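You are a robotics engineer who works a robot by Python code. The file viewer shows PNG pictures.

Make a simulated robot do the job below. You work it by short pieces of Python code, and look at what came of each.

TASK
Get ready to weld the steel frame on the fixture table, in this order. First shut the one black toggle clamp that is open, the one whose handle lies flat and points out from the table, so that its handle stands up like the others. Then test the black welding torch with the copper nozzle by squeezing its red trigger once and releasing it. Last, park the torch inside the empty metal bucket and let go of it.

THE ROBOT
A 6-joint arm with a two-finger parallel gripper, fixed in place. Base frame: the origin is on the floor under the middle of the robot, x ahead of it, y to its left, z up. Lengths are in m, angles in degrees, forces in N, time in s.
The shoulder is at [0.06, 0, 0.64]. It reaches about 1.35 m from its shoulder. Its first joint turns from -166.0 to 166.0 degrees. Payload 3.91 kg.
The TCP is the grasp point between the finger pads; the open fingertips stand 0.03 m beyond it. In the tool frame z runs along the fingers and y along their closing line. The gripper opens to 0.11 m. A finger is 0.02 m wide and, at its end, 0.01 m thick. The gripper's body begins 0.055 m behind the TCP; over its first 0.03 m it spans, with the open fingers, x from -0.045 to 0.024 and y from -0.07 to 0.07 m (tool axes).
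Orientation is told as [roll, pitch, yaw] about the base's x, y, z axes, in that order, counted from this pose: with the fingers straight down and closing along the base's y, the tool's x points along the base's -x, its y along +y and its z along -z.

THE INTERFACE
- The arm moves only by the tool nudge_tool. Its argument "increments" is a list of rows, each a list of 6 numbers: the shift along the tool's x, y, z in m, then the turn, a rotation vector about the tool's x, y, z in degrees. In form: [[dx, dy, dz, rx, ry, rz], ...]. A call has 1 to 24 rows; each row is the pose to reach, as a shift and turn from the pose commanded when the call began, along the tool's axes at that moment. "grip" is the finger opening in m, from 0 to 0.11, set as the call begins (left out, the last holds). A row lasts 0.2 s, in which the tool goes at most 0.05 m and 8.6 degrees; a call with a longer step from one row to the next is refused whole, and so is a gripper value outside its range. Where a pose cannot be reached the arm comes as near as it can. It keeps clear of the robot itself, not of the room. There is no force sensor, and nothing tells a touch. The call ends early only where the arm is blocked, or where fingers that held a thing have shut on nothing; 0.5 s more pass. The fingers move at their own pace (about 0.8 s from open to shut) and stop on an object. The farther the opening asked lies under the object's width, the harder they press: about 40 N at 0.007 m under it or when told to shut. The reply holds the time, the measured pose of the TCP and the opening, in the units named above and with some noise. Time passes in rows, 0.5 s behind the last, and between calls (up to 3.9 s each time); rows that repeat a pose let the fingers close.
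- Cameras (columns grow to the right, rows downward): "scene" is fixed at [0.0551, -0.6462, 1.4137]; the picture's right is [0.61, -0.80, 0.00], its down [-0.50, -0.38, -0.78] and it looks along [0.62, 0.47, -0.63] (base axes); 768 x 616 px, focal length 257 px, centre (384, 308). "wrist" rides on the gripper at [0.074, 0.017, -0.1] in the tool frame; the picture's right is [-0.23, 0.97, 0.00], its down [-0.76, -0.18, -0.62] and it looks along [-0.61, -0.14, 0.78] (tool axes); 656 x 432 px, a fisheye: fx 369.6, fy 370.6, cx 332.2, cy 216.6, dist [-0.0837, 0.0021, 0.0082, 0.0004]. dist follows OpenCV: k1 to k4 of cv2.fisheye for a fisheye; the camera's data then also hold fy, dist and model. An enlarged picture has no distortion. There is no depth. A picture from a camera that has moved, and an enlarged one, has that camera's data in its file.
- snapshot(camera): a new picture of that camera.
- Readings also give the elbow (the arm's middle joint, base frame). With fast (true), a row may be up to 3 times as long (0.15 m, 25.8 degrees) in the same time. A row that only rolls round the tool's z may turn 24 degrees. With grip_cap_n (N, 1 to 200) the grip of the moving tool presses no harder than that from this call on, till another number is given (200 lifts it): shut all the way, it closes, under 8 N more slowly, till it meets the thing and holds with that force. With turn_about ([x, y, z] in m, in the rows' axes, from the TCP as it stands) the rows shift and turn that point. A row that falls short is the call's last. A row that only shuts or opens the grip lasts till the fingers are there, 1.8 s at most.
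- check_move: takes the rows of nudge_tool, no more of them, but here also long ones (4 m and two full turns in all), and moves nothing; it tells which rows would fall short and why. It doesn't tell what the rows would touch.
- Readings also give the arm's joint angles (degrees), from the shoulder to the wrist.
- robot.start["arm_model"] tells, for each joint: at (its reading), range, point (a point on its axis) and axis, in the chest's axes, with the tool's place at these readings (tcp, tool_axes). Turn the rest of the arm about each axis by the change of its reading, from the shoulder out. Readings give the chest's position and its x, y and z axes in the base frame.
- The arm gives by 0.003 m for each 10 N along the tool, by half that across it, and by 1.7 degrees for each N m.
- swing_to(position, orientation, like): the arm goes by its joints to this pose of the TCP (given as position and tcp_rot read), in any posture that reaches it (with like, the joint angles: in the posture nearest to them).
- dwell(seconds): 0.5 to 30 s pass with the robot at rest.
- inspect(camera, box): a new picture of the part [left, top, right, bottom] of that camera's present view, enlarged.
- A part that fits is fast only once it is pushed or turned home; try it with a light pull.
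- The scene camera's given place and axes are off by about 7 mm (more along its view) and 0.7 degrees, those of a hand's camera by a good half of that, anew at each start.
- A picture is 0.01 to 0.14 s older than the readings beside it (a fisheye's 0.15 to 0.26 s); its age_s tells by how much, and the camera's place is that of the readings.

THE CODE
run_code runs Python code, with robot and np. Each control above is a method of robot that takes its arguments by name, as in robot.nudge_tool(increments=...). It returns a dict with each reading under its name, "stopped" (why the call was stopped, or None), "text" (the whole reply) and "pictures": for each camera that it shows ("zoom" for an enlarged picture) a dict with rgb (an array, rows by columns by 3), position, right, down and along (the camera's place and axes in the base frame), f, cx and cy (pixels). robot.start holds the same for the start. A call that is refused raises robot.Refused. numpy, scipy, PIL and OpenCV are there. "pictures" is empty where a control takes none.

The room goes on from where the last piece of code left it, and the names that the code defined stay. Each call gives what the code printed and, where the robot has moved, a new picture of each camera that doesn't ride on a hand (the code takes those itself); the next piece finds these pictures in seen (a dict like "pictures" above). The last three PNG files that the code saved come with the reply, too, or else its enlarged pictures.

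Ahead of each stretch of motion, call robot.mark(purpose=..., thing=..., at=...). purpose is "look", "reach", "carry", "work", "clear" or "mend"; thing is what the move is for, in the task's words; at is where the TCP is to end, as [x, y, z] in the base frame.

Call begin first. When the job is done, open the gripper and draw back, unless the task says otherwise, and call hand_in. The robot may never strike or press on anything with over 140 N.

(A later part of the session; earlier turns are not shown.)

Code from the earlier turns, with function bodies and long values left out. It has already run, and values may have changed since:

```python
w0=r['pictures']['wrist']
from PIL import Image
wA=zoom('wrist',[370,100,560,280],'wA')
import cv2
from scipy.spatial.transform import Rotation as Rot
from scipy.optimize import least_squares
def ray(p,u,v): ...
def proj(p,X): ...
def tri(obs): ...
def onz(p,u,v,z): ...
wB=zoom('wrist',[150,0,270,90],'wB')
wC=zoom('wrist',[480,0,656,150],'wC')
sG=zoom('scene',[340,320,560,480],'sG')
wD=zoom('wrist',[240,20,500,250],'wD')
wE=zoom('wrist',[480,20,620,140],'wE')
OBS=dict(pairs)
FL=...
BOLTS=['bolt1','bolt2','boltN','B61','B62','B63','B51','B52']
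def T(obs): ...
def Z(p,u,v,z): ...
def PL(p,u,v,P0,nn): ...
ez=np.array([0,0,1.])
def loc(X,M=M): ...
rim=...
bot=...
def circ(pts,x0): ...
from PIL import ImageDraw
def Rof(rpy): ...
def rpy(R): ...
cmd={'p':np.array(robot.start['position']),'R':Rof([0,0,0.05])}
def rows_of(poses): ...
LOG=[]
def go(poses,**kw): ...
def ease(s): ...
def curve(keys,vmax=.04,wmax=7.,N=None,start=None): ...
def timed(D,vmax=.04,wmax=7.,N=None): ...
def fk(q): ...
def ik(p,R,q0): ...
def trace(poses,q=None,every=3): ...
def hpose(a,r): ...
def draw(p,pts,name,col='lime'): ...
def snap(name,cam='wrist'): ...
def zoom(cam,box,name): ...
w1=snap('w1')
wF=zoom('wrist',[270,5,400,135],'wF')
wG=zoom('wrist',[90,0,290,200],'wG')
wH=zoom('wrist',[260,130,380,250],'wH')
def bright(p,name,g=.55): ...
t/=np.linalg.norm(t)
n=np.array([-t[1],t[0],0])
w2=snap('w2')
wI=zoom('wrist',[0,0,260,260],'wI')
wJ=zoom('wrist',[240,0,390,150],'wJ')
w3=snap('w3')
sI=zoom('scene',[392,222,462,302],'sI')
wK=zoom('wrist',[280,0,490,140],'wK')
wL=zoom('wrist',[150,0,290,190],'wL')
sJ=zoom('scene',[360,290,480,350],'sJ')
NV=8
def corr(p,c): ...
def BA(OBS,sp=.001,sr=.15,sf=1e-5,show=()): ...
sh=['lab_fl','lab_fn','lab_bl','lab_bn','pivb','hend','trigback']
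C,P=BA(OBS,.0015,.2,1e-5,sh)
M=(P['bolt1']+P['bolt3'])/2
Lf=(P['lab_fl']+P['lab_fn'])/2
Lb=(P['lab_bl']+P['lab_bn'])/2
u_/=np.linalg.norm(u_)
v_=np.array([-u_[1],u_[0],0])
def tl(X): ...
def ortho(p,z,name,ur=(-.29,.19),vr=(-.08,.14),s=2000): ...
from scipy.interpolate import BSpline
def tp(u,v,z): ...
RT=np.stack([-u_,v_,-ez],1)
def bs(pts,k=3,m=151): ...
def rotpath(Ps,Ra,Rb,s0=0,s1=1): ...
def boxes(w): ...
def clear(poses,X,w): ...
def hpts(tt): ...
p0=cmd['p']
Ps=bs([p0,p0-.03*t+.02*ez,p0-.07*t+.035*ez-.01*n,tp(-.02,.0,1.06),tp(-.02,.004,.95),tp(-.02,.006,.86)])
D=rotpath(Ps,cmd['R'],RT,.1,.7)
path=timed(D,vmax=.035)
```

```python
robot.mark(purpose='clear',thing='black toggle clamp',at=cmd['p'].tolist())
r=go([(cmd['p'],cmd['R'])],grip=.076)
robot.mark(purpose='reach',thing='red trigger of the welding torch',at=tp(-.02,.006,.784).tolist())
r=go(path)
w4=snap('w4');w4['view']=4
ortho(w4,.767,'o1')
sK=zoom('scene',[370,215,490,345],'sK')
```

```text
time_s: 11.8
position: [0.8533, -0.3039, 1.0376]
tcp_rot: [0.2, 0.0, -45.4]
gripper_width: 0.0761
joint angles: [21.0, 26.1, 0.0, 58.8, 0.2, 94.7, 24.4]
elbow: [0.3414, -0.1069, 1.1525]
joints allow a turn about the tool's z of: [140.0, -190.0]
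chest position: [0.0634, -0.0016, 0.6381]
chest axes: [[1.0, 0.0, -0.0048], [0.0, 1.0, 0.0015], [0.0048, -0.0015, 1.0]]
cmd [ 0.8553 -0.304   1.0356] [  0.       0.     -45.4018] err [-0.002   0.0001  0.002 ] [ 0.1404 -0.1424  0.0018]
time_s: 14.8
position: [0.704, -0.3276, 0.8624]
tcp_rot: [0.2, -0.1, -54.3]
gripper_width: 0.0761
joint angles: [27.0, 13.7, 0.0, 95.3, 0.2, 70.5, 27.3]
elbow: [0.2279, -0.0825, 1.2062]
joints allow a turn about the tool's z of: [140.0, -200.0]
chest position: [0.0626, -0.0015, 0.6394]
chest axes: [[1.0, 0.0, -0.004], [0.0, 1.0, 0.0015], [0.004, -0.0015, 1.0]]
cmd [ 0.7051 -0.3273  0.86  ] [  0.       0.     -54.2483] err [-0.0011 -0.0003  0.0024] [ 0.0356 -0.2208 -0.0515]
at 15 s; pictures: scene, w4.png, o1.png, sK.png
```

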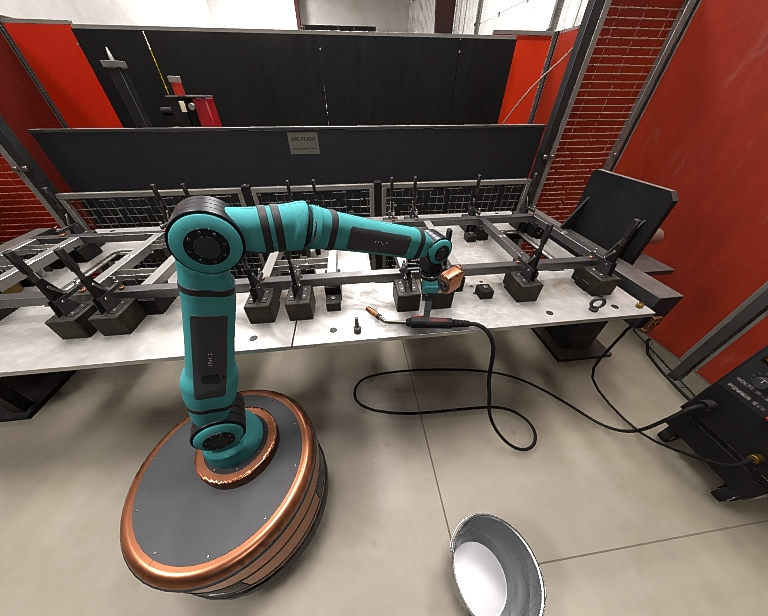

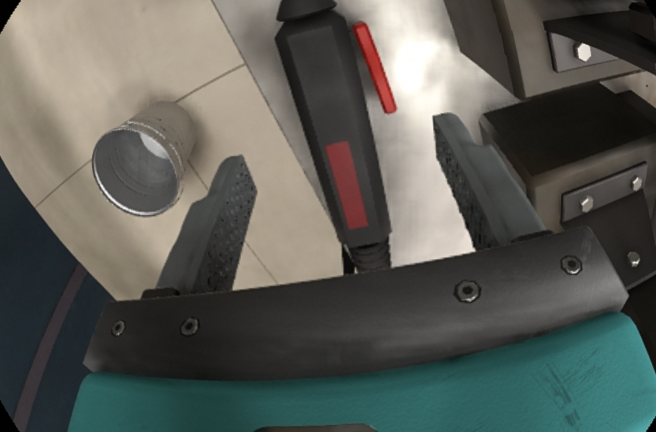

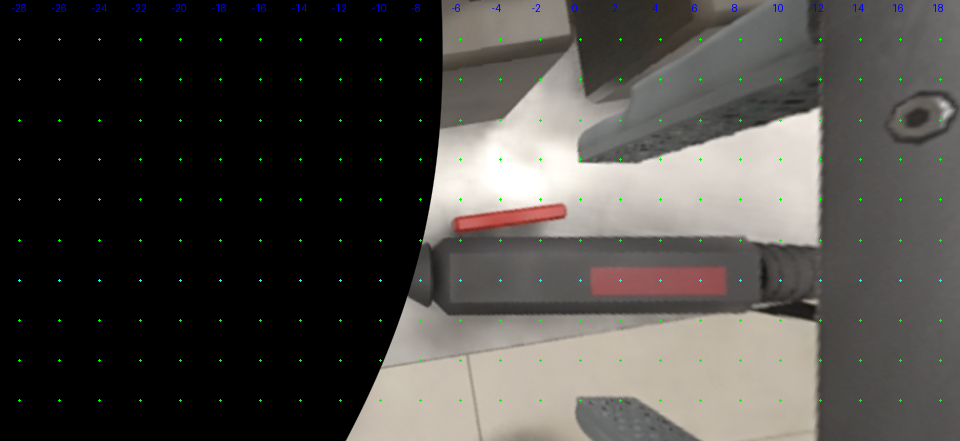

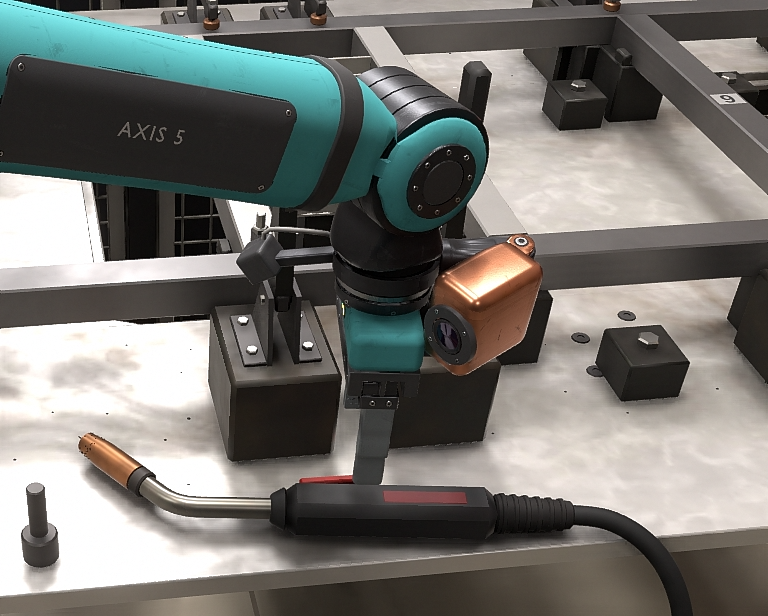

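```python
print('handle top',loc(PL(sK,476,66,M+.012*n,n),M),'neighbour',loc(PL(sI,263,66,M+.012*n,n),M))
G1=tp(-.020,.0055,.7825)
robot.mark(purpose='reach',thing='red trigger of the welding torch',at=G1.tolist())
r=go(curve([(G1,RT)],vmax=.028))
w5=snap('w5')
if r['stopped'] is None and abs(r['position'][2]-G1[2])<.005:
    robot.mark(purpose='work',thing='red trigger of the welding torch',at=G1.tolist())
    r=go([(G1,RT)],grip=0,grip_cap_n=30)
    w6=snap('w6')
    wM=zoom('wrist',[230,110,470,310],'wM');bright(wM,'wM',.7)
```

```text
handle top [-0.0015  0.012   1.0648] neighbour [-0.1319  0.012   1.0654]
time_s: 16.3
position: [0.7046, -0.3269, 0.7839]
tcp_rot: [0.3, -0.2, -54.3]
gripper_width: 0.0761
joint angles: [27.0, 16.0, 0.0, 100.7, 0.2, 62.8, 27.3]
elbow: [0.2442, -0.0954, 1.1936]
joints allow a turn about the tool's z of: [140.0, -200.0]
chest position: [0.0626, -0.0015, 0.6394]
chest axes: [[1.0, 0.0, -0.004], [0.0, 1.0, 0.0016], [0.004, -0.0016, 1.0]]
cmd [ 0.7047 -0.3275  0.7825] [  0.       0.     -54.2483] err [-0.0001  0.0006  0.0014] [ 0.0128 -0.3603 -0.0512]
time_s: 17.7
position: [0.7046, -0.3273, 0.7838]
tcp_rot: [0.2, 0.1, -54.4]
gripper_width: 0.0466
joint angles: [27.0, 16.1, 0.0, 100.5, 0.3, 63.2, 27.3]
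elbow: [0.2492, -0.0939, 1.195]
joints allow a turn about the tool's z of: [140.0, -200.0]
chest position: [0.0626, -0.0014, 0.6394]
chest axes: [[1.0, 0.0001, -0.0039], [-0.0001, 1.0, 0.0014], [0.0039, -0.0014, 1.0]]
cmd [ 0.7047 -0.3275  0.7825] [  0.       0.     -54.2483] err [-0.0001  0.0002  0.0013] [ 0.1979 -0.1041 -0.1519]
at 18 s; pictures: scene, w5.png, w6.png, wM.png
```

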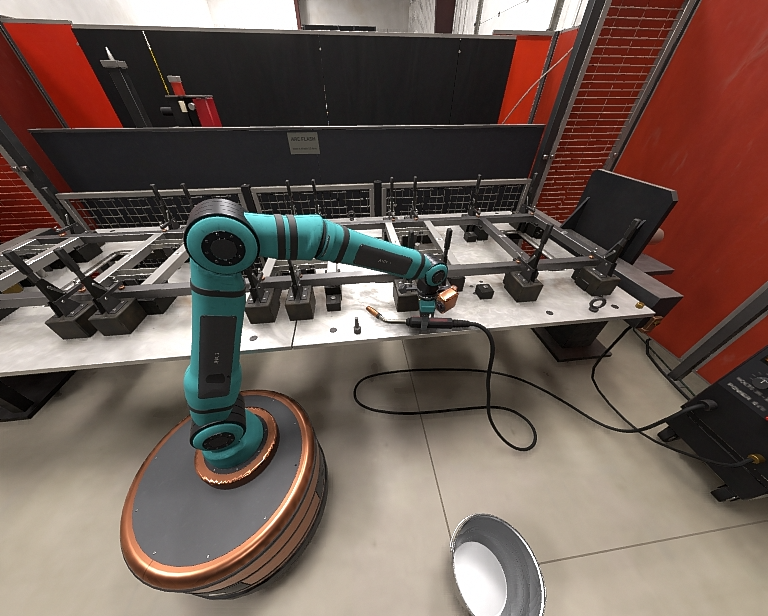

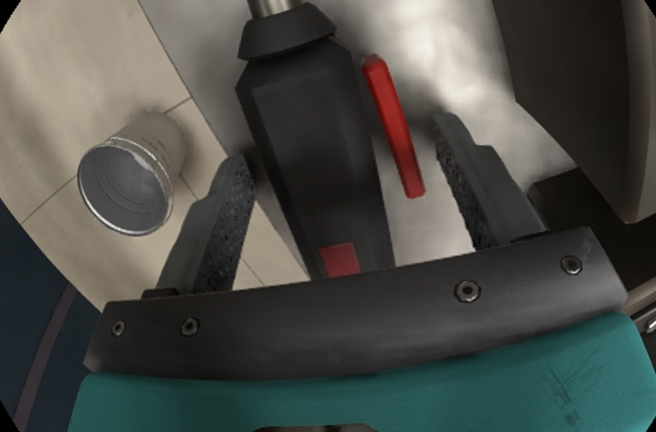

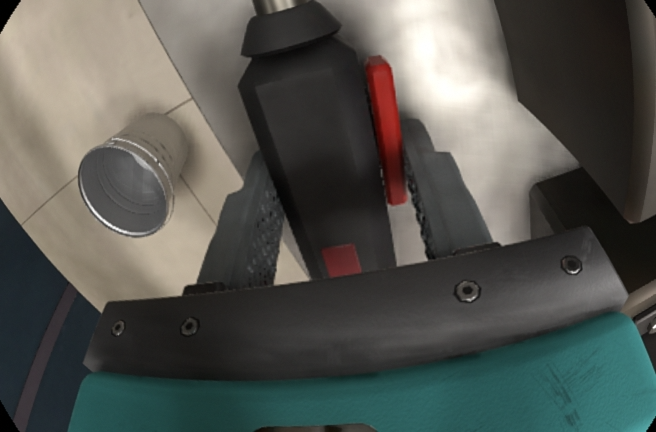

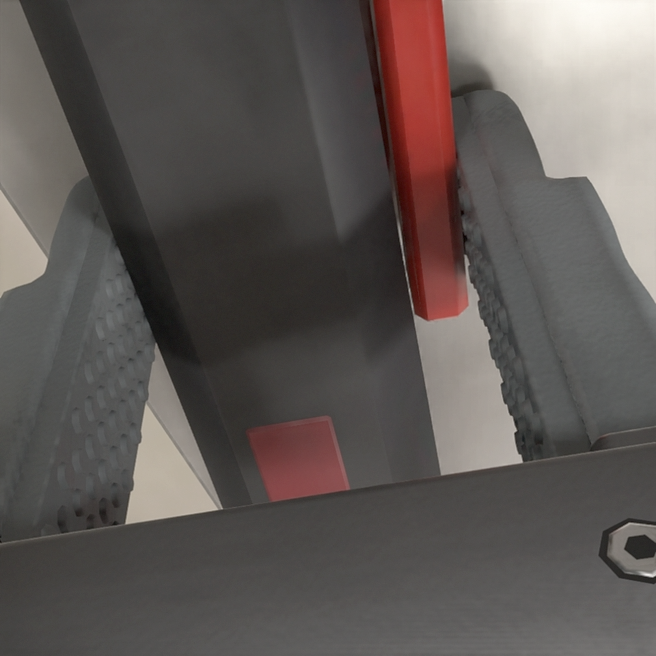

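```python
robot.mark(purpose='work',thing='red trigger of the welding torch',at=G1.tolist())
r=go([(G1,RT)],grip=.072)
G2=tp(.026,.003,.7815)
robot.mark(purpose='reach',thing='black welding torch',at=G2.tolist())
r=go(curve([(G2,RT)],N=4))
w7=snap('w7')
r=go([(G2,RT)],grip=0,grip_cap_n=60)
w8=snap('w8')
sL=zoom('scene',[360,250,500,360],'sL')
```

```text
time_s: 18.3
position: [0.7034, -0.3268, 0.7849]
tcp_rot: [0.3, 0.2, -54.5]
gripper_width: 0.0717
joint angles: [27.0, 16.1, 0.0, 100.6, 0.3, 63.2, 27.3]
elbow: [0.2492, -0.0939, 1.195]
joints allow a turn about the tool's z of: [140.0, -200.0]
chest position: [0.0626, -0.0015, 0.6394]
chest axes: [[1.0, -0.0001, -0.0039], [0.0001, 1.0, 0.0015], [0.0039, -0.0015, 1.0]]
cmd [ 0.7047 -0.3275  0.7825] [  0.       0.     -54.2483] err [-0.0013  0.0007  0.0024] [ 0.3373 -0.1274 -0.2522]
time_s: 19.7
position: [0.7277, -0.3655, 0.7828]
tcp_rot: [0.3, 0.2, -54.5]
gripper_width: 0.0717
joint angles: [28.8, 19.6, 0.0, 95.6, 0.3, 64.7, 25.6]
elbow: [0.2725, -0.1175, 1.1843]
joints allow a turn about the tool's z of: [140.0, -190.0]
chest position: [0.0627, -0.0016, 0.6394]
chest axes: [[1.0, 0.0001, -0.0041], [0.0, 1.0, 0.0017], [0.0041, -0.0017, 1.0]]
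cmd [ 0.7295 -0.3663  0.7815] [  0.       0.     -54.2483] err [-0.0018  0.0008  0.0013] [ 0.3373 -0.1274 -0.2522]
time_s: 20.7
position: [0.7277, -0.3659, 0.7832]
tcp_rot: [0.0, -0.1, -54.6]
gripper_width: 0.0381
joint angles: [28.7, 19.6, 0.0, 95.6, 0.0, 64.5, 25.8]
elbow: [0.2723, -0.1158, 1.1813]
joints allow a turn about the tool's z of: [140.0, -190.0]
chest position: [0.0626, -0.0016, 0.6394]
chest axes: [[1.0, 0.0, -0.0039], [0.0001, 1.0, 0.0017], [0.0039, -0.0017, 1.0]]
cmd [ 0.7295 -0.3663  0.7815] [  0.       0.     -54.2483] err [-0.0018  0.0004  0.0017] [-0.0813 -0.0582 -0.3517]
at 21 s; pictures: scene, w7.png, w8.png, sL.png
```

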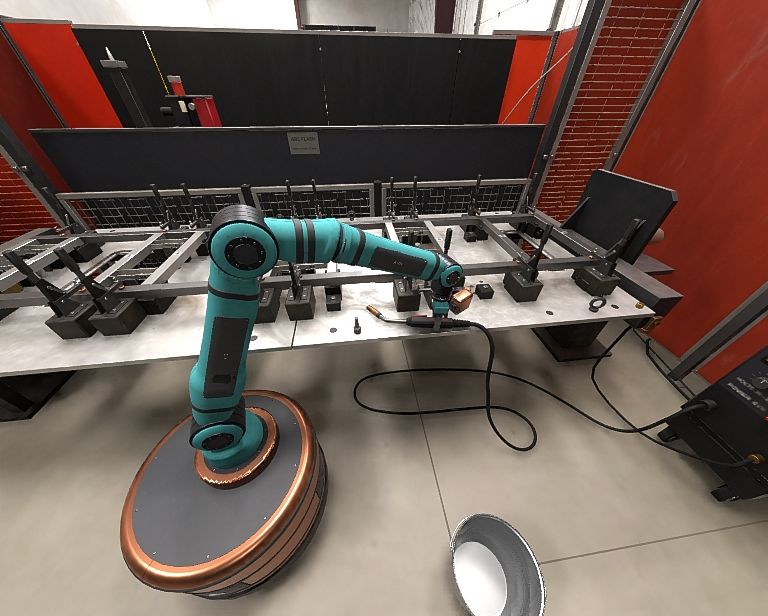

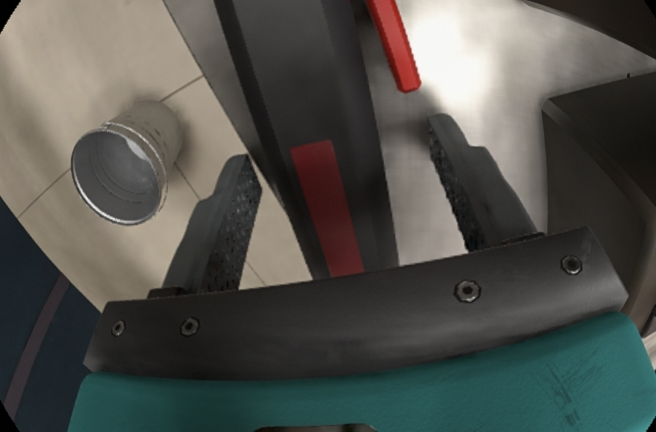

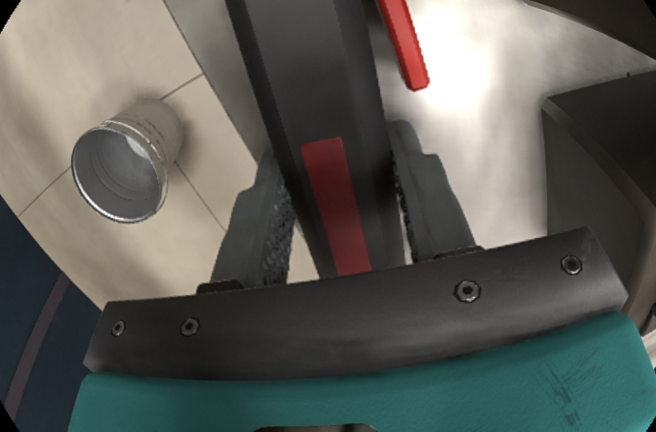

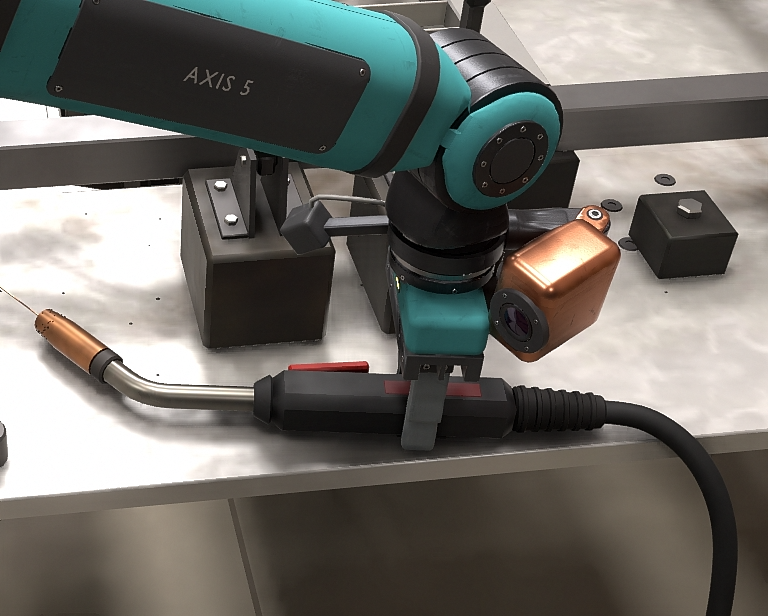

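```python
sM=zoom('scene',[335,280,415,345],'sM')
wN=zoom('wrist',[55,85,200,235],'wN');wN['view']=5
sN=zoom('scene',[560,300,768,616],'sN')
```

```text
at 21 s; pictures: sM.png, wN.png, sN.png
```

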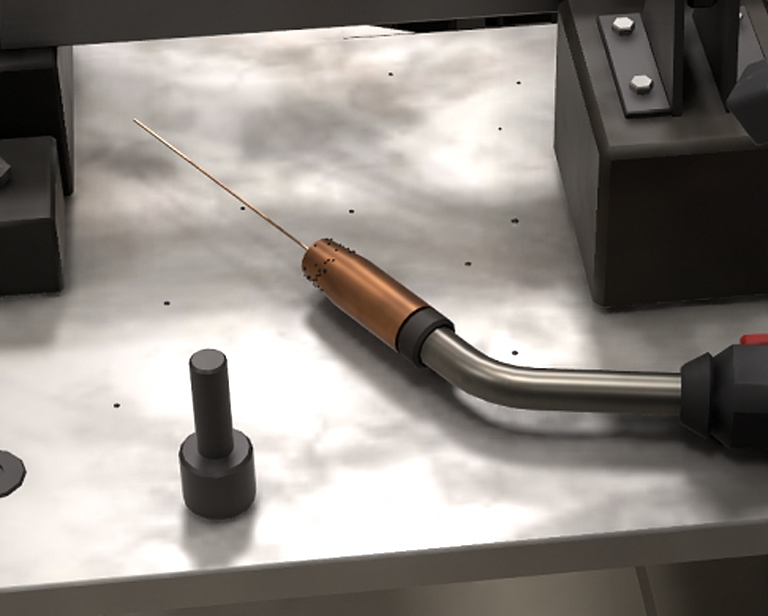

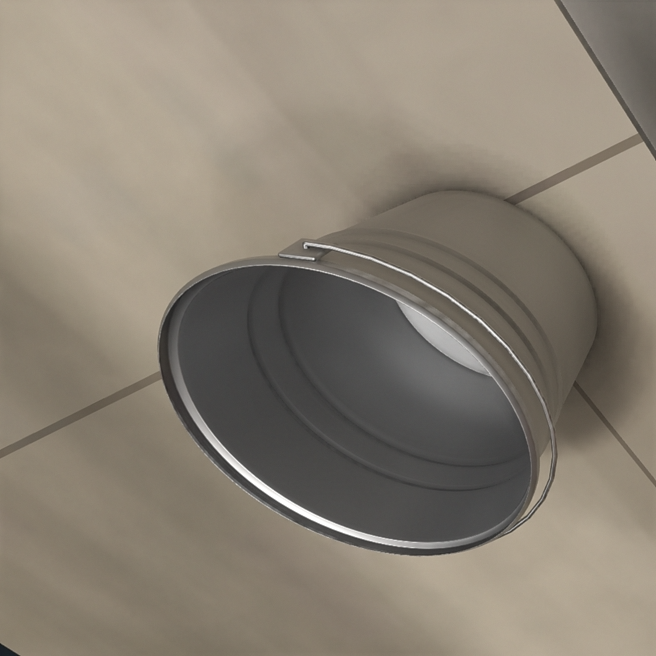

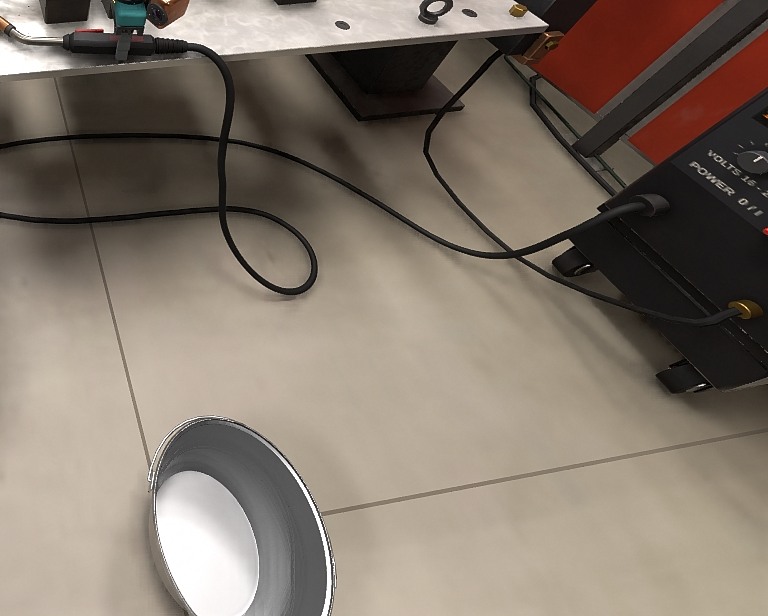

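```python
rim2=rim+[(wN,159,345),(wN,190,283),(wN,260,256),(wN,205,445),(wN,290,517),(wN,410,556),(wN,480,545),(wN,537,460),(wN,500,370),(wN,400,287)]
print(circ(rim2,[.35,-.85,.25,.14]),circ(bot+[(wN,400,306),(wN,430,343),(wN,485,374)],[.35,-.85,.0,.1]))
BK=circ(rim2,[.35,-.85,.25,.14])[0]
pm=np.array(LOG[-1]['position']);Rm=Rof(LOG[-1]['tcp_rot'])
def tt(X):return Rm.T@(X-pm)
WT=tt(Z(sM,135,120,.766));NT=tt(Z(sM,318,257,.766));NB=tt(Z(sM,432,342,.766));BE=tt(Z(sM,492,380,.767));NK=tt(Z(sM,680,393,.767));print(WT,NT,NB,BE,NK,tt(Z(sL,603,411,.767)))
def seg(a,b,r,m=8):return [(*(np.array(a)*(1-s)+np.array(b)*s),r) for s in np.linspace(0,1,m)]
TOR=np.array(seg(NT,NB,.0135)+seg(NB,BE,.009)+seg(BE,NK,.009)+seg([.09,0,.016],[-.055,0,.016],.02,16)+seg([-.06,0,.016],[-.12,0,.016],.015)+seg([.085,.027,.016],[.032,.033,.016],.008))
RI=BK[3]-.007;RB=.101;H=BK[2]
def bdist(X):
    r=np.linalg.norm(X[:,:2]-BK[:2],axis=1);z=X[:,2]
    a=np.array([RB,.005]);b=np.array([RI,H]);d=b-a
    s=np.clip(((r-a[0])*d[0]+(z-a[1])*d[1])/(d@d),0,1)
    w=np.hypot(r-a[0]-s*d[0],z-a[1]-s*d[1]);out=(z<H)&(r>RB+(RI-RB)*z/H)
    return np.where(out,-w,w),z-.005
def boxpts(w):
    return {k:np.stack(np.meshgrid(*[np.linspace(a,b,7) for a,b in zip(lo,hi)]),-1).reshape(-1,3) for k,(lo,hi) in boxes(w).items()}
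def report(p,R,w=.06):
    X=p+TOR[:,:3]@R.T;a,b=bdist(X);a=a-TOR[:,3];b=b-TOR[:,3]
    print('tcp',p.round(3),'nozzle wall/floor',a[:8].min().round(3),b.min().round(3),'neck',a[8:24].min().round(3),'body',a[24:40].min().round(3),'relief',a[40:48].min().round(3),'trig',a[48:].min().round(3),'wire',np.round(bdist((p+R@WT)[None]),3).ravel(),
      {k:float(bdist(p+v@R.T)[0].min().round(3)) for k,v in boxpts(w).items()})
def Rp(yaw,pitch,roll=0):return Rof([roll,-pitch,yaw])
for pitch in(45,50,55,60):
    R=Rp(-10,pitch)
    def f(p):
        X=p+TOR[:,:3]@R.T;a,b=bdist(X);a=a-TOR[:,3];b=b-TOR[:,3]
        d=(X[0]-X[38])[:2];d/=np.linalg.norm(d);e=X[0,:2]-BK[:2]
        return [b.min()-.003,a[24:48].min()-.003,d[0]*e[1]-d[1]*e[0]]
    p=least_squares(f,[BK[0]+.07,BK[1]-.04,.23]).x;print(pitch);report(p,R)
    for yaw in(-40,-10,20):
        Q=Rot.from_euler('z',yaw+10,degrees=True).as_matrix();c=np.r_[BK[:2],0]
        trace([(c+Q@(p-c),Q@R)],[70,60,0,80,60,40,-40])
```

```text
(array([ 0.3625, -0.861 ,  0.2501,  0.1395]), np.float64(0.0043344819261713075)) (array([ 0.3623, -0.8582,  0.0017,  0.1027]), np.float64(0.0028033511018217827))
[0.3491 0.1748 0.0166] [0.2585 0.0817 0.0167] [0.2082 0.0301 0.0168] [0.1834 0.0074 0.0159] [0.1099 0.003  0.016 ] [-0.1224  0.0004  0.0164]
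45
tcp [ 0.402 -0.903  0.216] nozzle wall/floor -0.044 0.003 neck 0.009 body 0.009 relief 0.003 trig 0.08 wire [-0.143 -0.047] {'f1': 0.049, 'f2': 0.014, 'body': 0.026, 'cam': -0.018, 'cop': 0.054}
0 [ 0.376 -0.917  0.216] [  76.   67.   -0.   87.  115.   27. -145.] elbow [ 0.2  -0.55  0.83] wrist [ 0.26 -0.82  0.36]
0 [ 0.402 -0.903  0.216] [  77.   70.    0.   79.   78.   42. -133.] elbow [ 0.19 -0.56  0.8 ] wrist [ 0.26 -0.88  0.36]
0 [ 0.418 -0.877  0.216] [  77.   73.    0.   69.   55.   59. -135.] elbow [ 0.2  -0.57  0.77] wrist [ 0.28 -0.93  0.36]
50
tcp [ 0.412 -0.912  0.23 ] nozzle wall/floor -0.014 0.003 neck 0.034 body 0.003 relief 0.008 trig 0.067 wire [-0.116 -0.053] {'f1': 0.04, 'f2': 0.002, 'body': 0.021, 'cam': -0.012, 'cop': 0.062}
0 [ 0.38 -0.93  0.23] [  76.   67.    0.   86.  120.   32. -149.] elbow [ 0.19 -0.55  0.83] wrist [ 0.26 -0.83  0.36]
0 [ 0.412 -0.912  0.23 ] [  77.   70.    0.   78.   82.   46. -136.] elbow [ 0.18 -0.56  0.8 ] wrist [ 0.26 -0.88  0.36]
0 [ 0.431 -0.88   0.23 ] [  77.   74.   -0.   68.   58.   63. -136.] elbow [ 0.2  -0.57  0.76] wrist [ 0.28 -0.93  0.36]
55
tcp [ 0.421 -0.922  0.243] nozzle wall/floor 0.016 0.003 neck 0.052 body 0.003 relief 0.018 trig 0.053 wire [-0.091 -0.058] {'f1': 0.029, 'f2': -0.01, 'body': 0.013, 'cam': -0.007, 'cop': 0.069}
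0 [ 0.382 -0.943  0.243] [  77.   67.    0.   85.  123.   36. -152.] elbow [ 0.19 -0.55  0.83] wrist [ 0.25 -0.84  0.36]
0 [ 0.421 -0.922  0.243] [  78.   71.   -0.   76.   86.   49. -138.] elbow [ 0.18 -0.56  0.79] wrist [ 0.26 -0.89  0.36]
0 [ 0.444 -0.885  0.243] [  77.   75.   -0.   66.   62.   67. -137.] elbow [ 0.2  -0.57  0.75] wrist [ 0.29 -0.94  0.36]
60
tcp [ 0.424 -0.932  0.254] nozzle wall/floor 0.042 0.003 neck 0.046 body 0.003 relief 0.033 trig 0.045 wire [-0.076 -0.062] {'f1': 0.024, 'f2': -0.018, 'body': 0.011, 'cam': -0.007, 'cop': 0.076}
0 [ 0.38  -0.953  0.254] [  78.   68.   -0.   85.  126.   41. -155.] elbow [ 0.18 -0.55  0.82] wrist [ 0.24 -0.84  0.36]
0 [ 0.424 -0.932  0.254] [  78.   71.    0.   75.   89.   53. -140.] elbow [ 0.18 -0.57  0.79] wrist [ 0.25 -0.9   0.36]
0 [ 0.451 -0.892  0.254] [  77.   76.   -0.   64.   65.   72. -137.] elbow [ 0.19 -0.57  0.74] wrist [ 0.28 -0.95  0.36]
at 21 s; pictures: none, as the robot has not moved
```

```python
def boxes(w):
    return {'f1t':([-.01,w/2,.005],[.01,w/2+.011,.03]),'f2t':([-.01,-w/2-.011,.005],[.01,-w/2,.03]),
    'f1':([-.012,w/2,-.055],[.012,w/2+.02,.005]),'f2':([-.012,-w/2-.02,-.055],[.012,-w/2,.005]),
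    'body':([-.045,-.07,-.13],[.026,.07,-.055]),'wr':([-.055,-.055,-.26],[.055,.055,-.12]),'cam':([.06,-.002,-.132],[.104,.04,-.088]),'cop':([-.14,-.07,-.18],[-.04,.07,-.06])}
def meas(p,R,w):
    X=p+TOR[:,:3]@R.T;a,b=bdist(X);a=a-TOR[:,3];b=b-TOR[:,3]
    return X,a,b,{k:bdist(p+v@R.T)[0].min() for k,v in boxpts(w).items()}
YAW=-25
def fF(x):
    p=x[:3];R=Rp(YAW,x[3],x[4]);X,a,b,g=meas(p,R,.054)
    d=(X[0]-X[38])[:2];d/=np.linalg.norm(d);e=X[0,:2]-BK[:2]
    return [b.min()-.003,a[24:48].min()-.003,a[:8].min()-.008,.3*(d[0]*e[1]-d[1]*e[0]),2e-5*x[4]]+[min(0,v-(.013 if k[0]=='f' else .025)) for k,v in g.items()]
xF=least_squares(fF,[.40,-.92,.23,50,-10],x_scale=[.01,.01,.01,2,2]).x;print(xF);F=(xF[:3],Rp(YAW,*xF[3:]));report(*F,.054)
def fB(x):
    p=x[:3];R=Rot.from_rotvec(x[3:]).as_matrix()@F[1];X,a,b,g=meas(p,R,.04);ww,wf=bdist((p+R@WT)[None])
    return [wf[0]+.01,min(0,.093-np.linalg.norm((p+R@WT-np.r_[BK[:2],0])[:2])),min(0,a.min()-.015),*(.002*x[3:])]+[min(0,v-.02) for k,v in g.items()]
xB=least_squares(fB,np.r_[.42,-.92,.34,np.radians(15)*np.array([-.7,-.7,0])],x_scale=.01).x;print(xB[:3],np.degrees(xB[3:]));B=(xB[:3],Rot.from_rotvec(xB[3:]).as_matrix()@F[1]);report(*B,.04);print(rpy(B[1]),rpy(F[1]))
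trace([(B[0]+[0,0,.3],B[1]),B,F],[70,60,0,80,90,40,-140],1)
```

```text
[  0.406   -0.9235   0.243   47.3619 -22.1076]
tcp [ 0.406 -0.924  0.243] nozzle wall/floor 0.008 0.003 neck 0.042 body 0.003 relief 0.013 trig 0.052 wire [-0.095 -0.074] {'f1t': 0.024, 'f2t': 0.013, 'f1': 0.04, 'f2': 0.029, 'body': 0.056, 'wr': 0.052, 'cam': 0.034, 'cop': 0.062}
[ 0.4207 -0.9628  0.3253] [-4.4357 -1.7393  0.0457]
tcp [ 0.421 -0.963  0.325] nozzle wall/floor 0.047 0.074 neck 0.035 body 0.015 relief 0.101 trig 0.031 wire [ 0.013 -0.01 ] {'f1t': 0.042, 'f2t': 0.058, 'f1': 0.057, 'f2': 0.069, 'body': 0.096, 'wr': 0.127, 'cam': 0.093, 'cop': 0.124}
[-27.2974 -50.7    -21.0328] [-22.1076 -47.3619 -25.    ]
0 [ 0.421 -0.963  0.625] [  72.   40.   -0.   90.  109.   15. -140.] elbow [ 0.19 -0.4   1.06] wrist [ 0.32 -0.82  0.74]
1 [ 0.421 -0.963  0.325] [  72.   61.   -0.   88.  147.   27. -181.] elbow [ 0.22 -0.52  0.88] wrist [ 0.32 -0.82  0.44]
2 [ 0.406 -0.924  0.243] [  72.   65.   -0.   90.  148.   28. -182.] elbow [ 0.23 -0.53  0.85] wrist [ 0.31 -0.79  0.37]
at 21 s; pictures: none, as the robot has not moved
```

```python
def about(pose,deg):
    Q=Rot.from_euler('z',deg,degrees=True).as_matrix();c=np.r_[BK[:2],0];return c+Q@(pose[0]-c),Q@pose[1]
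F2=about(F,38);B2=about(B,38);A2=(B2[0]+[0.01,-.003,.30],B2[1]);print(A2[0],rpy(A2[1]),F2[0],rpy(F2[1]));report(*A2,.04)
p0=cmd['p']
Ps=bs([p0,p0+.09*ez-.005*n,p0+.125*ez-.10*n+.01*t,p0+.11*ez-.36*n+.07*t,A2[0]+[.03,.04,.17],A2[0]])
D=rotpath(Ps,cmd['R'],A2[1],.22,1.)
path=timed(D,vmax=.04,wmax=6.5);print(len(path));trace(path+[B2,F2],every=2)
pin=P['pin']
for i,(p,R) in enumerate(path):
    X=p+np.r_[TOR[:,:3],[WT*s+NT*(1-s) for s in np.linspace(0,1,6)]]@R.T
    over=((X-M)@n)>-.19
    hp=np.r_[hpts(0),hpts(-.132)]
    print(i,'minz over table',X[over,2].min().round(3) if over.any() else None,'pin',np.linalg.norm(X-np.c_[np.tile(pin[:2],(len(X),1)),np.clip(X[:,2],.75,.82)],axis=1).min().round(3),'max n',((X-M)@n).max().round(3),'handles',min(v[0] for v in clear([(p,R)],hp,.04).values()))
print(robot.check_move(increments=rows_of(path[::2]+[A2,B2,F2]))['text'])
```

```text
[ 0.481  -0.9084  0.6253] [-27.2974 -50.7     16.9672] [ 0.4353 -0.8835  0.243 ] [-22.1076 -47.3619  13.    ]
tcp [ 0.481 -0.908  0.625] nozzle wall/floor 0.163 0.374 neck 0.199 body 0.278 relief 0.399 trig 0.287 wire [0.067 0.29 ] {'f1t': 0.342, 'f2t': 0.357, 'f1': 0.352, 'f2': 0.369, 'body': 0.371, 'wr': 0.399, 'cam': 0.353, 'cop': 0.42}
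23
0 [ 0.729 -0.367  0.795] [29. 20.  0. 94.  0. 66. 26.] elbow [ 0.27 -0.12  1.18] wrist [ 0.73 -0.37  1.  ]
2 [ 0.715 -0.384  0.855] [30. 18.  0. 91.  0. 71. 24.] elbow [ 0.25 -0.11  1.19] wrist [ 0.72 -0.38  1.06]
4 [ 0.674 -0.438  0.891] [35. 17.  0. 89.  0. 75. 19.] elbow [ 0.23 -0.12  1.19] wrist [ 0.67 -0.44  1.1 ]
6 [ 0.63  -0.502  0.898] [41. 16.  0. 88. -0. 74. 12.] elbow [ 0.22 -0.14  1.2 ] wrist [ 0.63 -0.5   1.1 ]
8 [ 0.59  -0.569  0.894] [47. 16.  0. 89.  1. 67.  0.] elbow [ 0.2  -0.16  1.2 ] wrist [ 0.57 -0.55  1.1 ]
10 [ 0.558 -0.639  0.881] [ 53.  17.   0.  90.   5.  58. -16.] elbow [ 0.19 -0.17  1.19] wrist [ 0.51 -0.6   1.08]
12 [ 0.537 -0.703  0.863] [ 58.  19.   0.  90.  14.  48. -35.] elbow [ 0.18 -0.2   1.19] wrist [ 0.46 -0.65  1.05]
14 [ 0.523 -0.763  0.837] [ 63.  22.   0.  90.  28.  41. -59.] elbow [ 0.18 -0.24  1.17] wrist [ 0.42 -0.71  1.01]
16 [ 0.512 -0.82   0.794] [ 67.  28.   0.  89.  47.  39. -87.] elbow [ 0.18 -0.29  1.14] wrist [ 0.38 -0.76  0.94]
18 [ 0.5   -0.867  0.733] [  70.   34.    0.   87.   65.   42. -112.] elbow [ 0.18 -0.35  1.11] wrist [ 0.35 -0.81  0.86]
20 [ 0.488 -0.898  0.663] [  73.   40.    0.   86.   74.   45. -128.] elbow [ 0.19 -0.4   1.06] wrist [ 0.33 -0.85  0.78]
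22 [ 0.481 -0.908  0.625] [  73.   43.    0.   85.   77.   45. -133.] elbow [ 0.19 -0.42  1.04] wrist [ 0.32 -0.86  0.74]
24 [ 0.435 -0.884  0.243] [  75.   67.    0.   84.   94.   42. -161.] elbow [ 0.2  -0.55  0.83] wrist [ 0.28 -0.84  0.37]
0 minz over table 0.778 pin 0.107 max n 0.1 handles 0.06
1 minz over table 0.803 pin 0.105 max n 0.095 handles 0.065
2 minz over table 0.839 pin 0.098 max n 0.079 handles 0.081
3 minz over table 0.863 pin 0.093 max n 0.049 handles 0.11
4 minz over table 0.874 pin 0.086 max n 0.012 handles 0.146
5 minz over table 0.878 pin 0.076 max n -0.027 handles 0.182
6 minz over table 0.872 pin 0.06 max n -0.073 handles 0.22
7 minz over table 0.858 pin 0.038 max n -0.124 handles 0.258
8 minz over table 0.835 pin 0.058 max n -0.179 handles 0.297
9 minz over table None pin 0.116 max n -0.239 handles 0.334
10 minz over table None pin 0.178 max n -0.3 handles 0.368
11 minz over table None pin 0.237 max n -0.357 handles 0.397
12 minz over table None pin 0.299 max n -0.412 handles 0.42
13 minz over table None pin 0.363 max n -0.464 handles 0.442
14 minz over table None pin 0.429 max n -0.504 handles 0.463
15 minz over table None pin 0.496 max n -0.522 handles 0.484
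16 minz over table None pin 0.565 max n -0.539 handles 0.505
17 minz over table None pin 0.634 max n -0.556 handles 0.525
18 minz over table None pin 0.688 max n -0.571 handles 0.544
19 minz over table None pin 0.711 max n -0.585 handles 0.561
20 minz over table None pin 0.725 max n -0.598 handles 0.578
21 minz over table None pin 0.731 max n -0.605 handles 0.59
22 minz over table None pin 0.735 max n -0.609 handles 0.595
every row is in reach
at 21 s; pictures: scene
```

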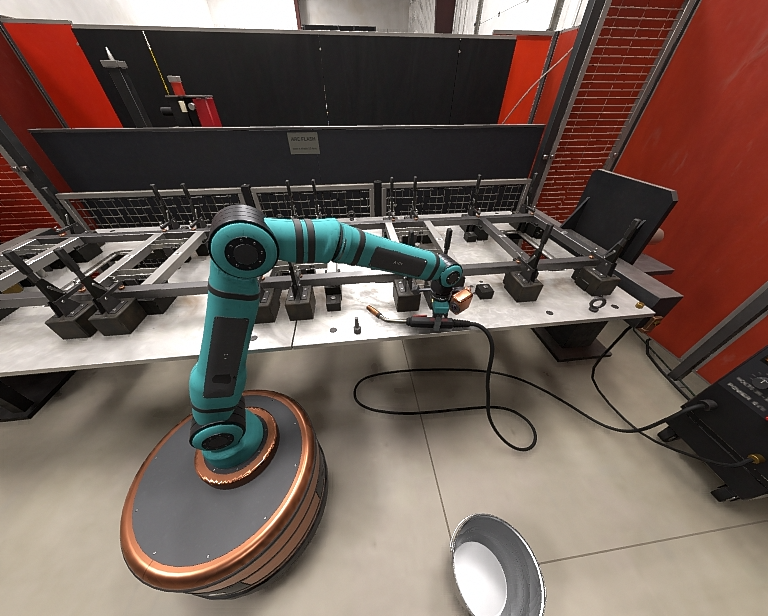

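```python
Ps=bs([p0,p0+.045*ez-.045*n+.008*t,p0+.135*ez-.13*n+.035*t,p0+.12*ez-.38*n+.09*t,A2[0]+[.03,.04,.17],A2[0]])
D=rotpath(Ps,cmd['R'],A2[1],.24,1.)
path=timed(D,vmax=.04,wmax=6.5);print(len(path));trace(path,every=3)
for i,(p,R) in enumerate(path[:11]):
    X=p+np.r_[TOR[:,:3],[WT*s+NT*(1-s) for s in np.linspace(0,1,6)]]@R.T
    over=((X-M)@n)>-.19
    print(i,'minz over table',X[over,2].min().round(3) if over.any() else None,'pin',np.linalg.norm(X-np.c_[np.tile(pin[:2],(len(X),1)),np.clip(X[:,2],.75,.82)],axis=1).min().round(3),'max n',((X-M)@n).max().round(3))
```

```text
23
0 [ 0.724 -0.374  0.791] [29. 20. -0. 95.  0. 65. 25.] elbow [ 0.27 -0.12  1.18] wrist [ 0.72 -0.37  1.  ]
3 [ 0.683 -0.44   0.858] [35. 18.  0. 90.  0. 72. 19.] elbow [ 0.25 -0.13  1.19] wrist [ 0.68 -0.44  1.06]
6 [ 0.628 -0.532  0.9  ] [43. 18.  0. 85. -0. 75. 10.] elbow [ 0.23 -0.16  1.19] wrist [ 0.63 -0.53  1.11]
9 [ 0.572 -0.634  0.897] [52. 19.  0. 85.  2. 65. -8.] elbow [ 0.21 -0.18  1.19] wrist [ 0.54 -0.61  1.1 ]
12 [ 0.536 -0.725  0.869] [ 59.  21.   0.  87.  13.  50. -34.] elbow [ 0.19 -0.22  1.18] wrist [ 0.47 -0.68  1.06]
15 [ 0.517 -0.805  0.82 ] [ 65.  26.   0.  87.  36.  41. -70.] elbow [ 0.19 -0.27  1.15] wrist [ 0.4  -0.75  0.98]
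18 [ 0.5   -0.87   0.733] [  70.   34.    0.   87.   64.   41. -111.] elbow [ 0.18 -0.35  1.1 ] wrist [ 0.35 -0.82  0.86]
21 [ 0.483 -0.905  0.638] [  73.   42.   -0.   85.   76.   45. -131.] elbow [ 0.19 -0.41  1.05] wrist [ 0.32 -0.86  0.75]
22 [ 0.481 -0.908  0.625] [  73.   43.   -0.   85.   77.   45. -133.] elbow [ 0.19 -0.42  1.04] wrist [ 0.32 -0.86  0.74]
0 minz over table 0.774 pin 0.104 max n 0.092
1 minz over table 0.792 pin 0.096 max n 0.074
2 minz over table 0.818 pin 0.086 max n 0.046
3 minz over table 0.841 pin 0.079 max n 0.016
4 minz over table 0.861 pin 0.076 max n -0.016
5 minz over table 0.875 pin 0.075 max n -0.051
6 minz over table 0.878 pin 0.067 max n -0.093
7 minz over table 0.868 pin 0.055 max n -0.142
8 minz over table None pin 0.082 max n -0.198
9 minz over table None pin 0.137 max n -0.257
10 minz over table None pin 0.197 max n -0.317
at 21 s; pictures: none, as the robot has not moved
```

```python
robot.mark(purpose='carry',thing='black welding torch, to the empty metal bucket',at=F2[0].tolist())
r=go(path)
w9=snap('w9');w9['view']=6
sO=zoom('scene',[420,380,700,616],'sO')
def model(r=None):
    r=r or LOG[-1];p=np.array(r['position']);R=Rof(r['tcp_rot'])
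    return p+np.r_[TOR[::2,:3],[WT]]@R.T
ring=[[BK[0]+BK[3]*np.cos(a),BK[1]+BK[3]*np.sin(a),BK[2]] for a in np.linspace(0,6.28,30)]
draw(sO,np.r_[model(),ring],'o')
```

```text
time_s: 25.8
position: [0.4792, -0.9051, 0.6261]
tcp_rot: [-27.0, -50.3, 16.7]
gripper_width: 0.0377
joint angles: [73.3, 41.9, 0.0, 86.1, 76.7, 44.8, -132.8]
elbow: [0.1817, -0.4109, 1.0489]
joints allow a turn about the tool's z of: [300.0, -40.0]
chest position: [0.0629, -0.0049, 0.6396]
chest axes: [[1.0, 0.0, -0.0029], [0.0, 1.0, 0.0057], [0.0029, -0.0057, 1.0]]
cmd [ 0.481  -0.9084  0.6253] [-27.2974 -50.7     16.9672] err [-0.0018  0.0033  0.0008] [ 0.0653  0.4376 -0.0377]
at 26 s; pictures: scene, w9.png, sO.png, o.png
```

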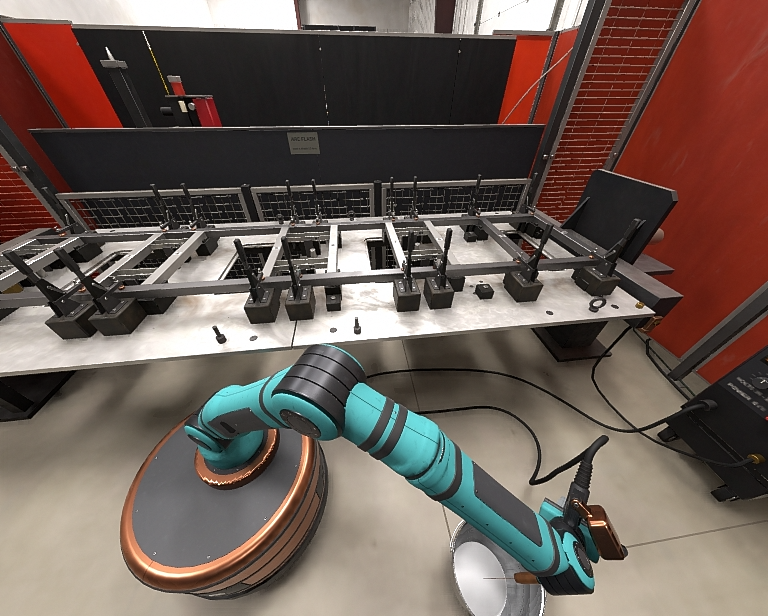

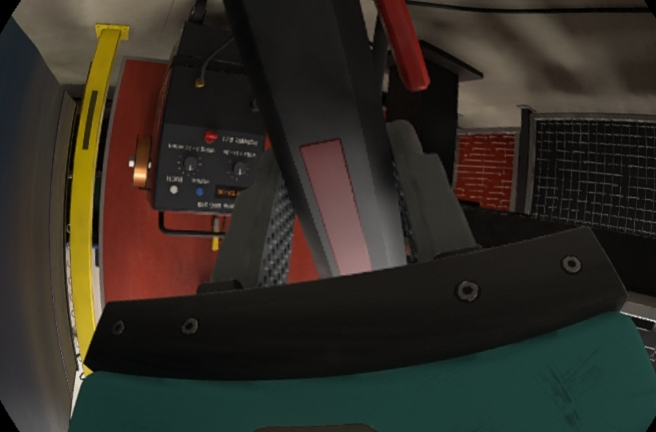

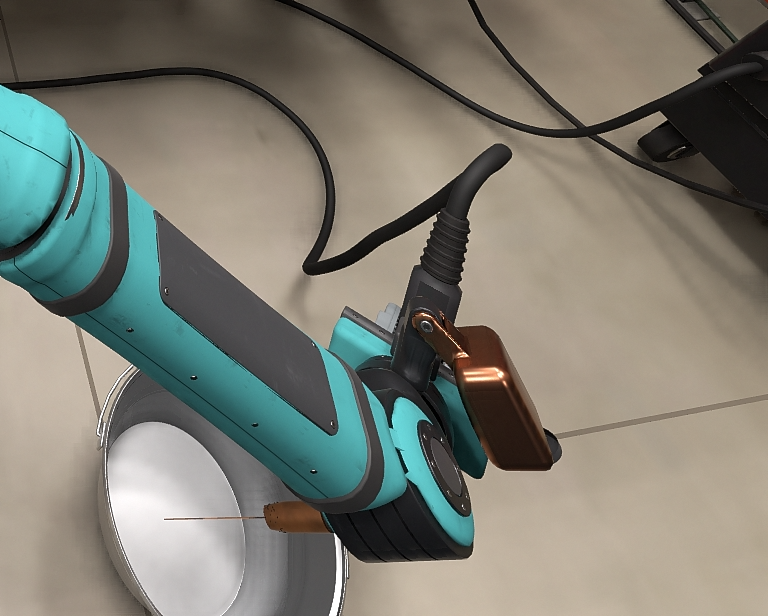

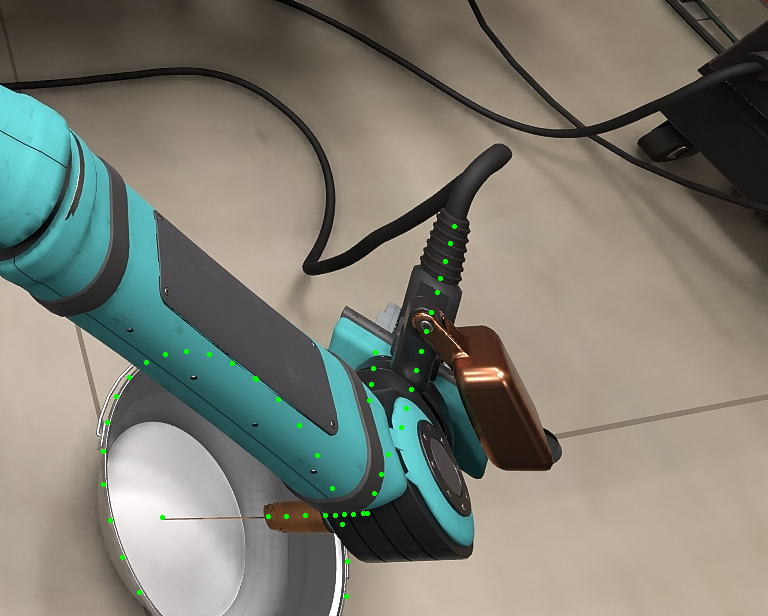

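```python
path=curve([B2],vmax=.035)
cl=[(meas(p,R,.04)[1].min(),bdist((p+R@WT)[None])[0][0]) for p,R in path];print(np.round(cl,3).T)
if np.min(cl)>.008:
    r=go(path)
    w10=snap('w10')
    sP=zoom('scene',[420,430,640,616],'sP');draw(sP,np.r_[model(),ring],'o')
```

```text
[[0.154 0.137 0.114 0.098 0.082 0.065 0.051 0.045 0.029 0.019 0.015]
 [0.06  0.05  0.044 0.039 0.033 0.028 0.023 0.017 0.012 0.008 0.013]]
time_s: 29.2
position: [0.4699, -0.9048, 0.326]
tcp_rot: [-27.1, -51.0, 16.7]
gripper_width: 0.0377
joint angles: [73.8, 62.1, 0.0, 84.1, 95.6, 44.5, -158.9]
elbow: [0.214, -0.5255, 0.8747]
joints allow a turn about the tool's z of: [330.0, -10.0]
chest position: [0.0629, -0.0051, 0.6396]
chest axes: [[1.0, 0.0, -0.0029], [0.0, 1.0, 0.006], [0.0029, -0.006, 1.0]]
cmd [ 0.471  -0.9054  0.3253] [-27.2974 -50.7     16.9672] err [-0.0011  0.0006  0.0007] [ 0.2062 -0.2511 -0.1141]
at 29 s; pictures: scene, w10.png, sP.png, o.png
```

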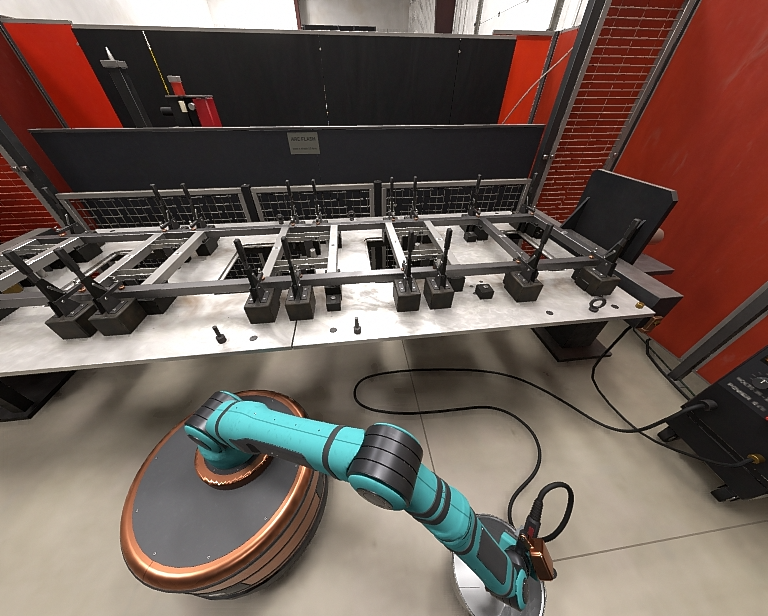

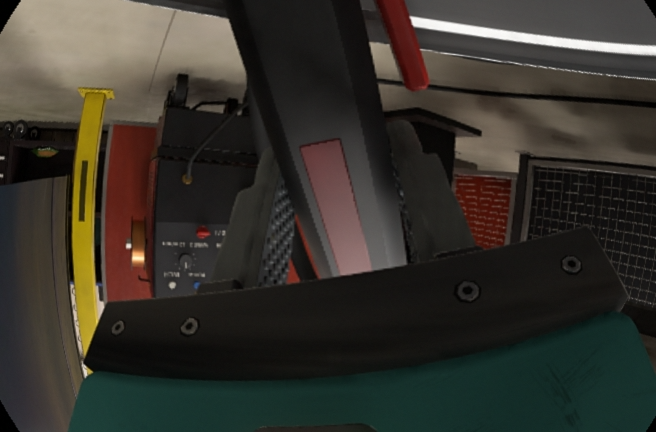

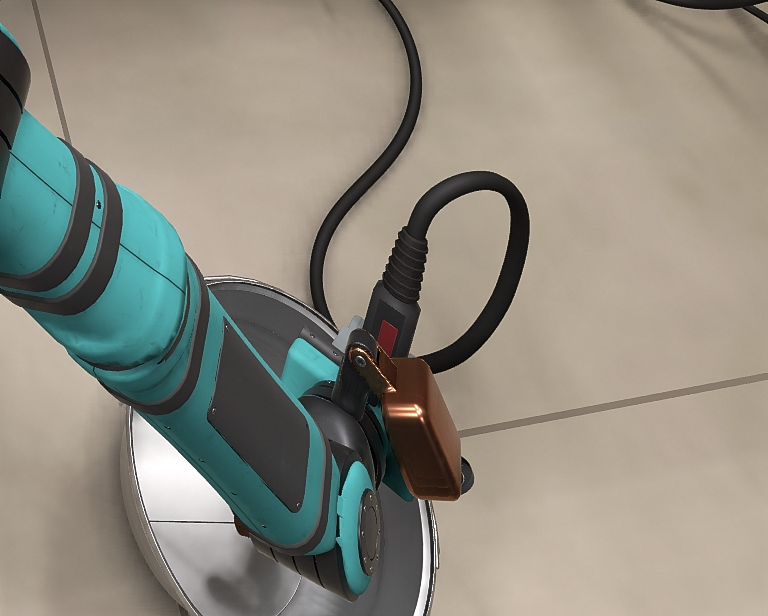

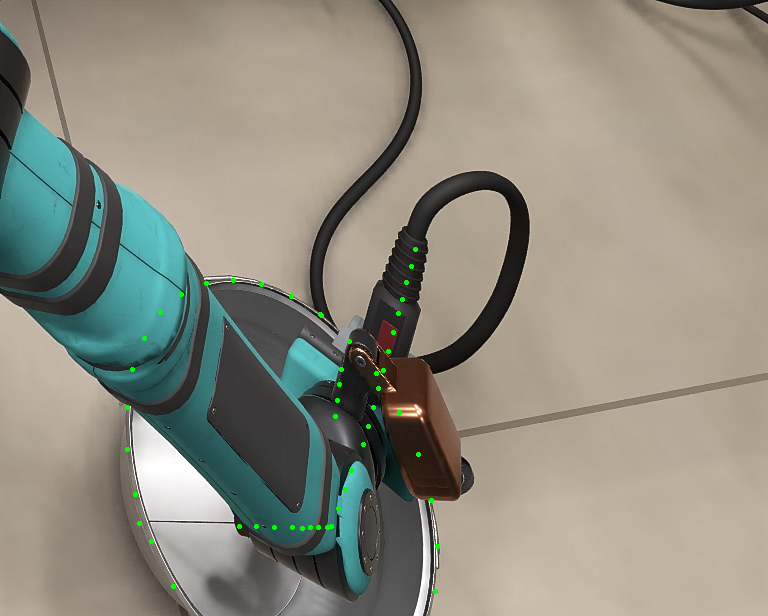

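```python
wO=zoom('wrist',[200,0,656,200],'wO')
ringd=[[BK[0]+(BK[3]-.003)*np.cos(a),BK[1]+(BK[3]-.003)*np.sin(a),BK[2]] for a in np.linspace(-1,1.3,40)]
draw(w10,ringd,'o1');draw(wO,ringd,'o2')
pm=np.array(LOG[-1]['position']);Rm=Rof(LOG[-1]['tcp_rot']);report(pm,Rm,.04)
sQ=zoom('scene',[440,560,520,616],'sQ');draw(sQ,[pm+Rm@WT,pm+Rm@NT],'o3')
```

```text
tcp [ 0.47  -0.905  0.326] nozzle wall/floor 0.048 0.074 neck 0.036 body 0.016 relief 0.102 trig 0.033 wire [ 0.012 -0.01 ] {'f1t': 0.043, 'f2t': 0.058, 'f1': 0.058, 'f2': 0.07, 'body': 0.097, 'wr': 0.127, 'cam': 0.094, 'cop': 0.125}
at 29 s; pictures: o2.png, sQ.png, o3.png
```

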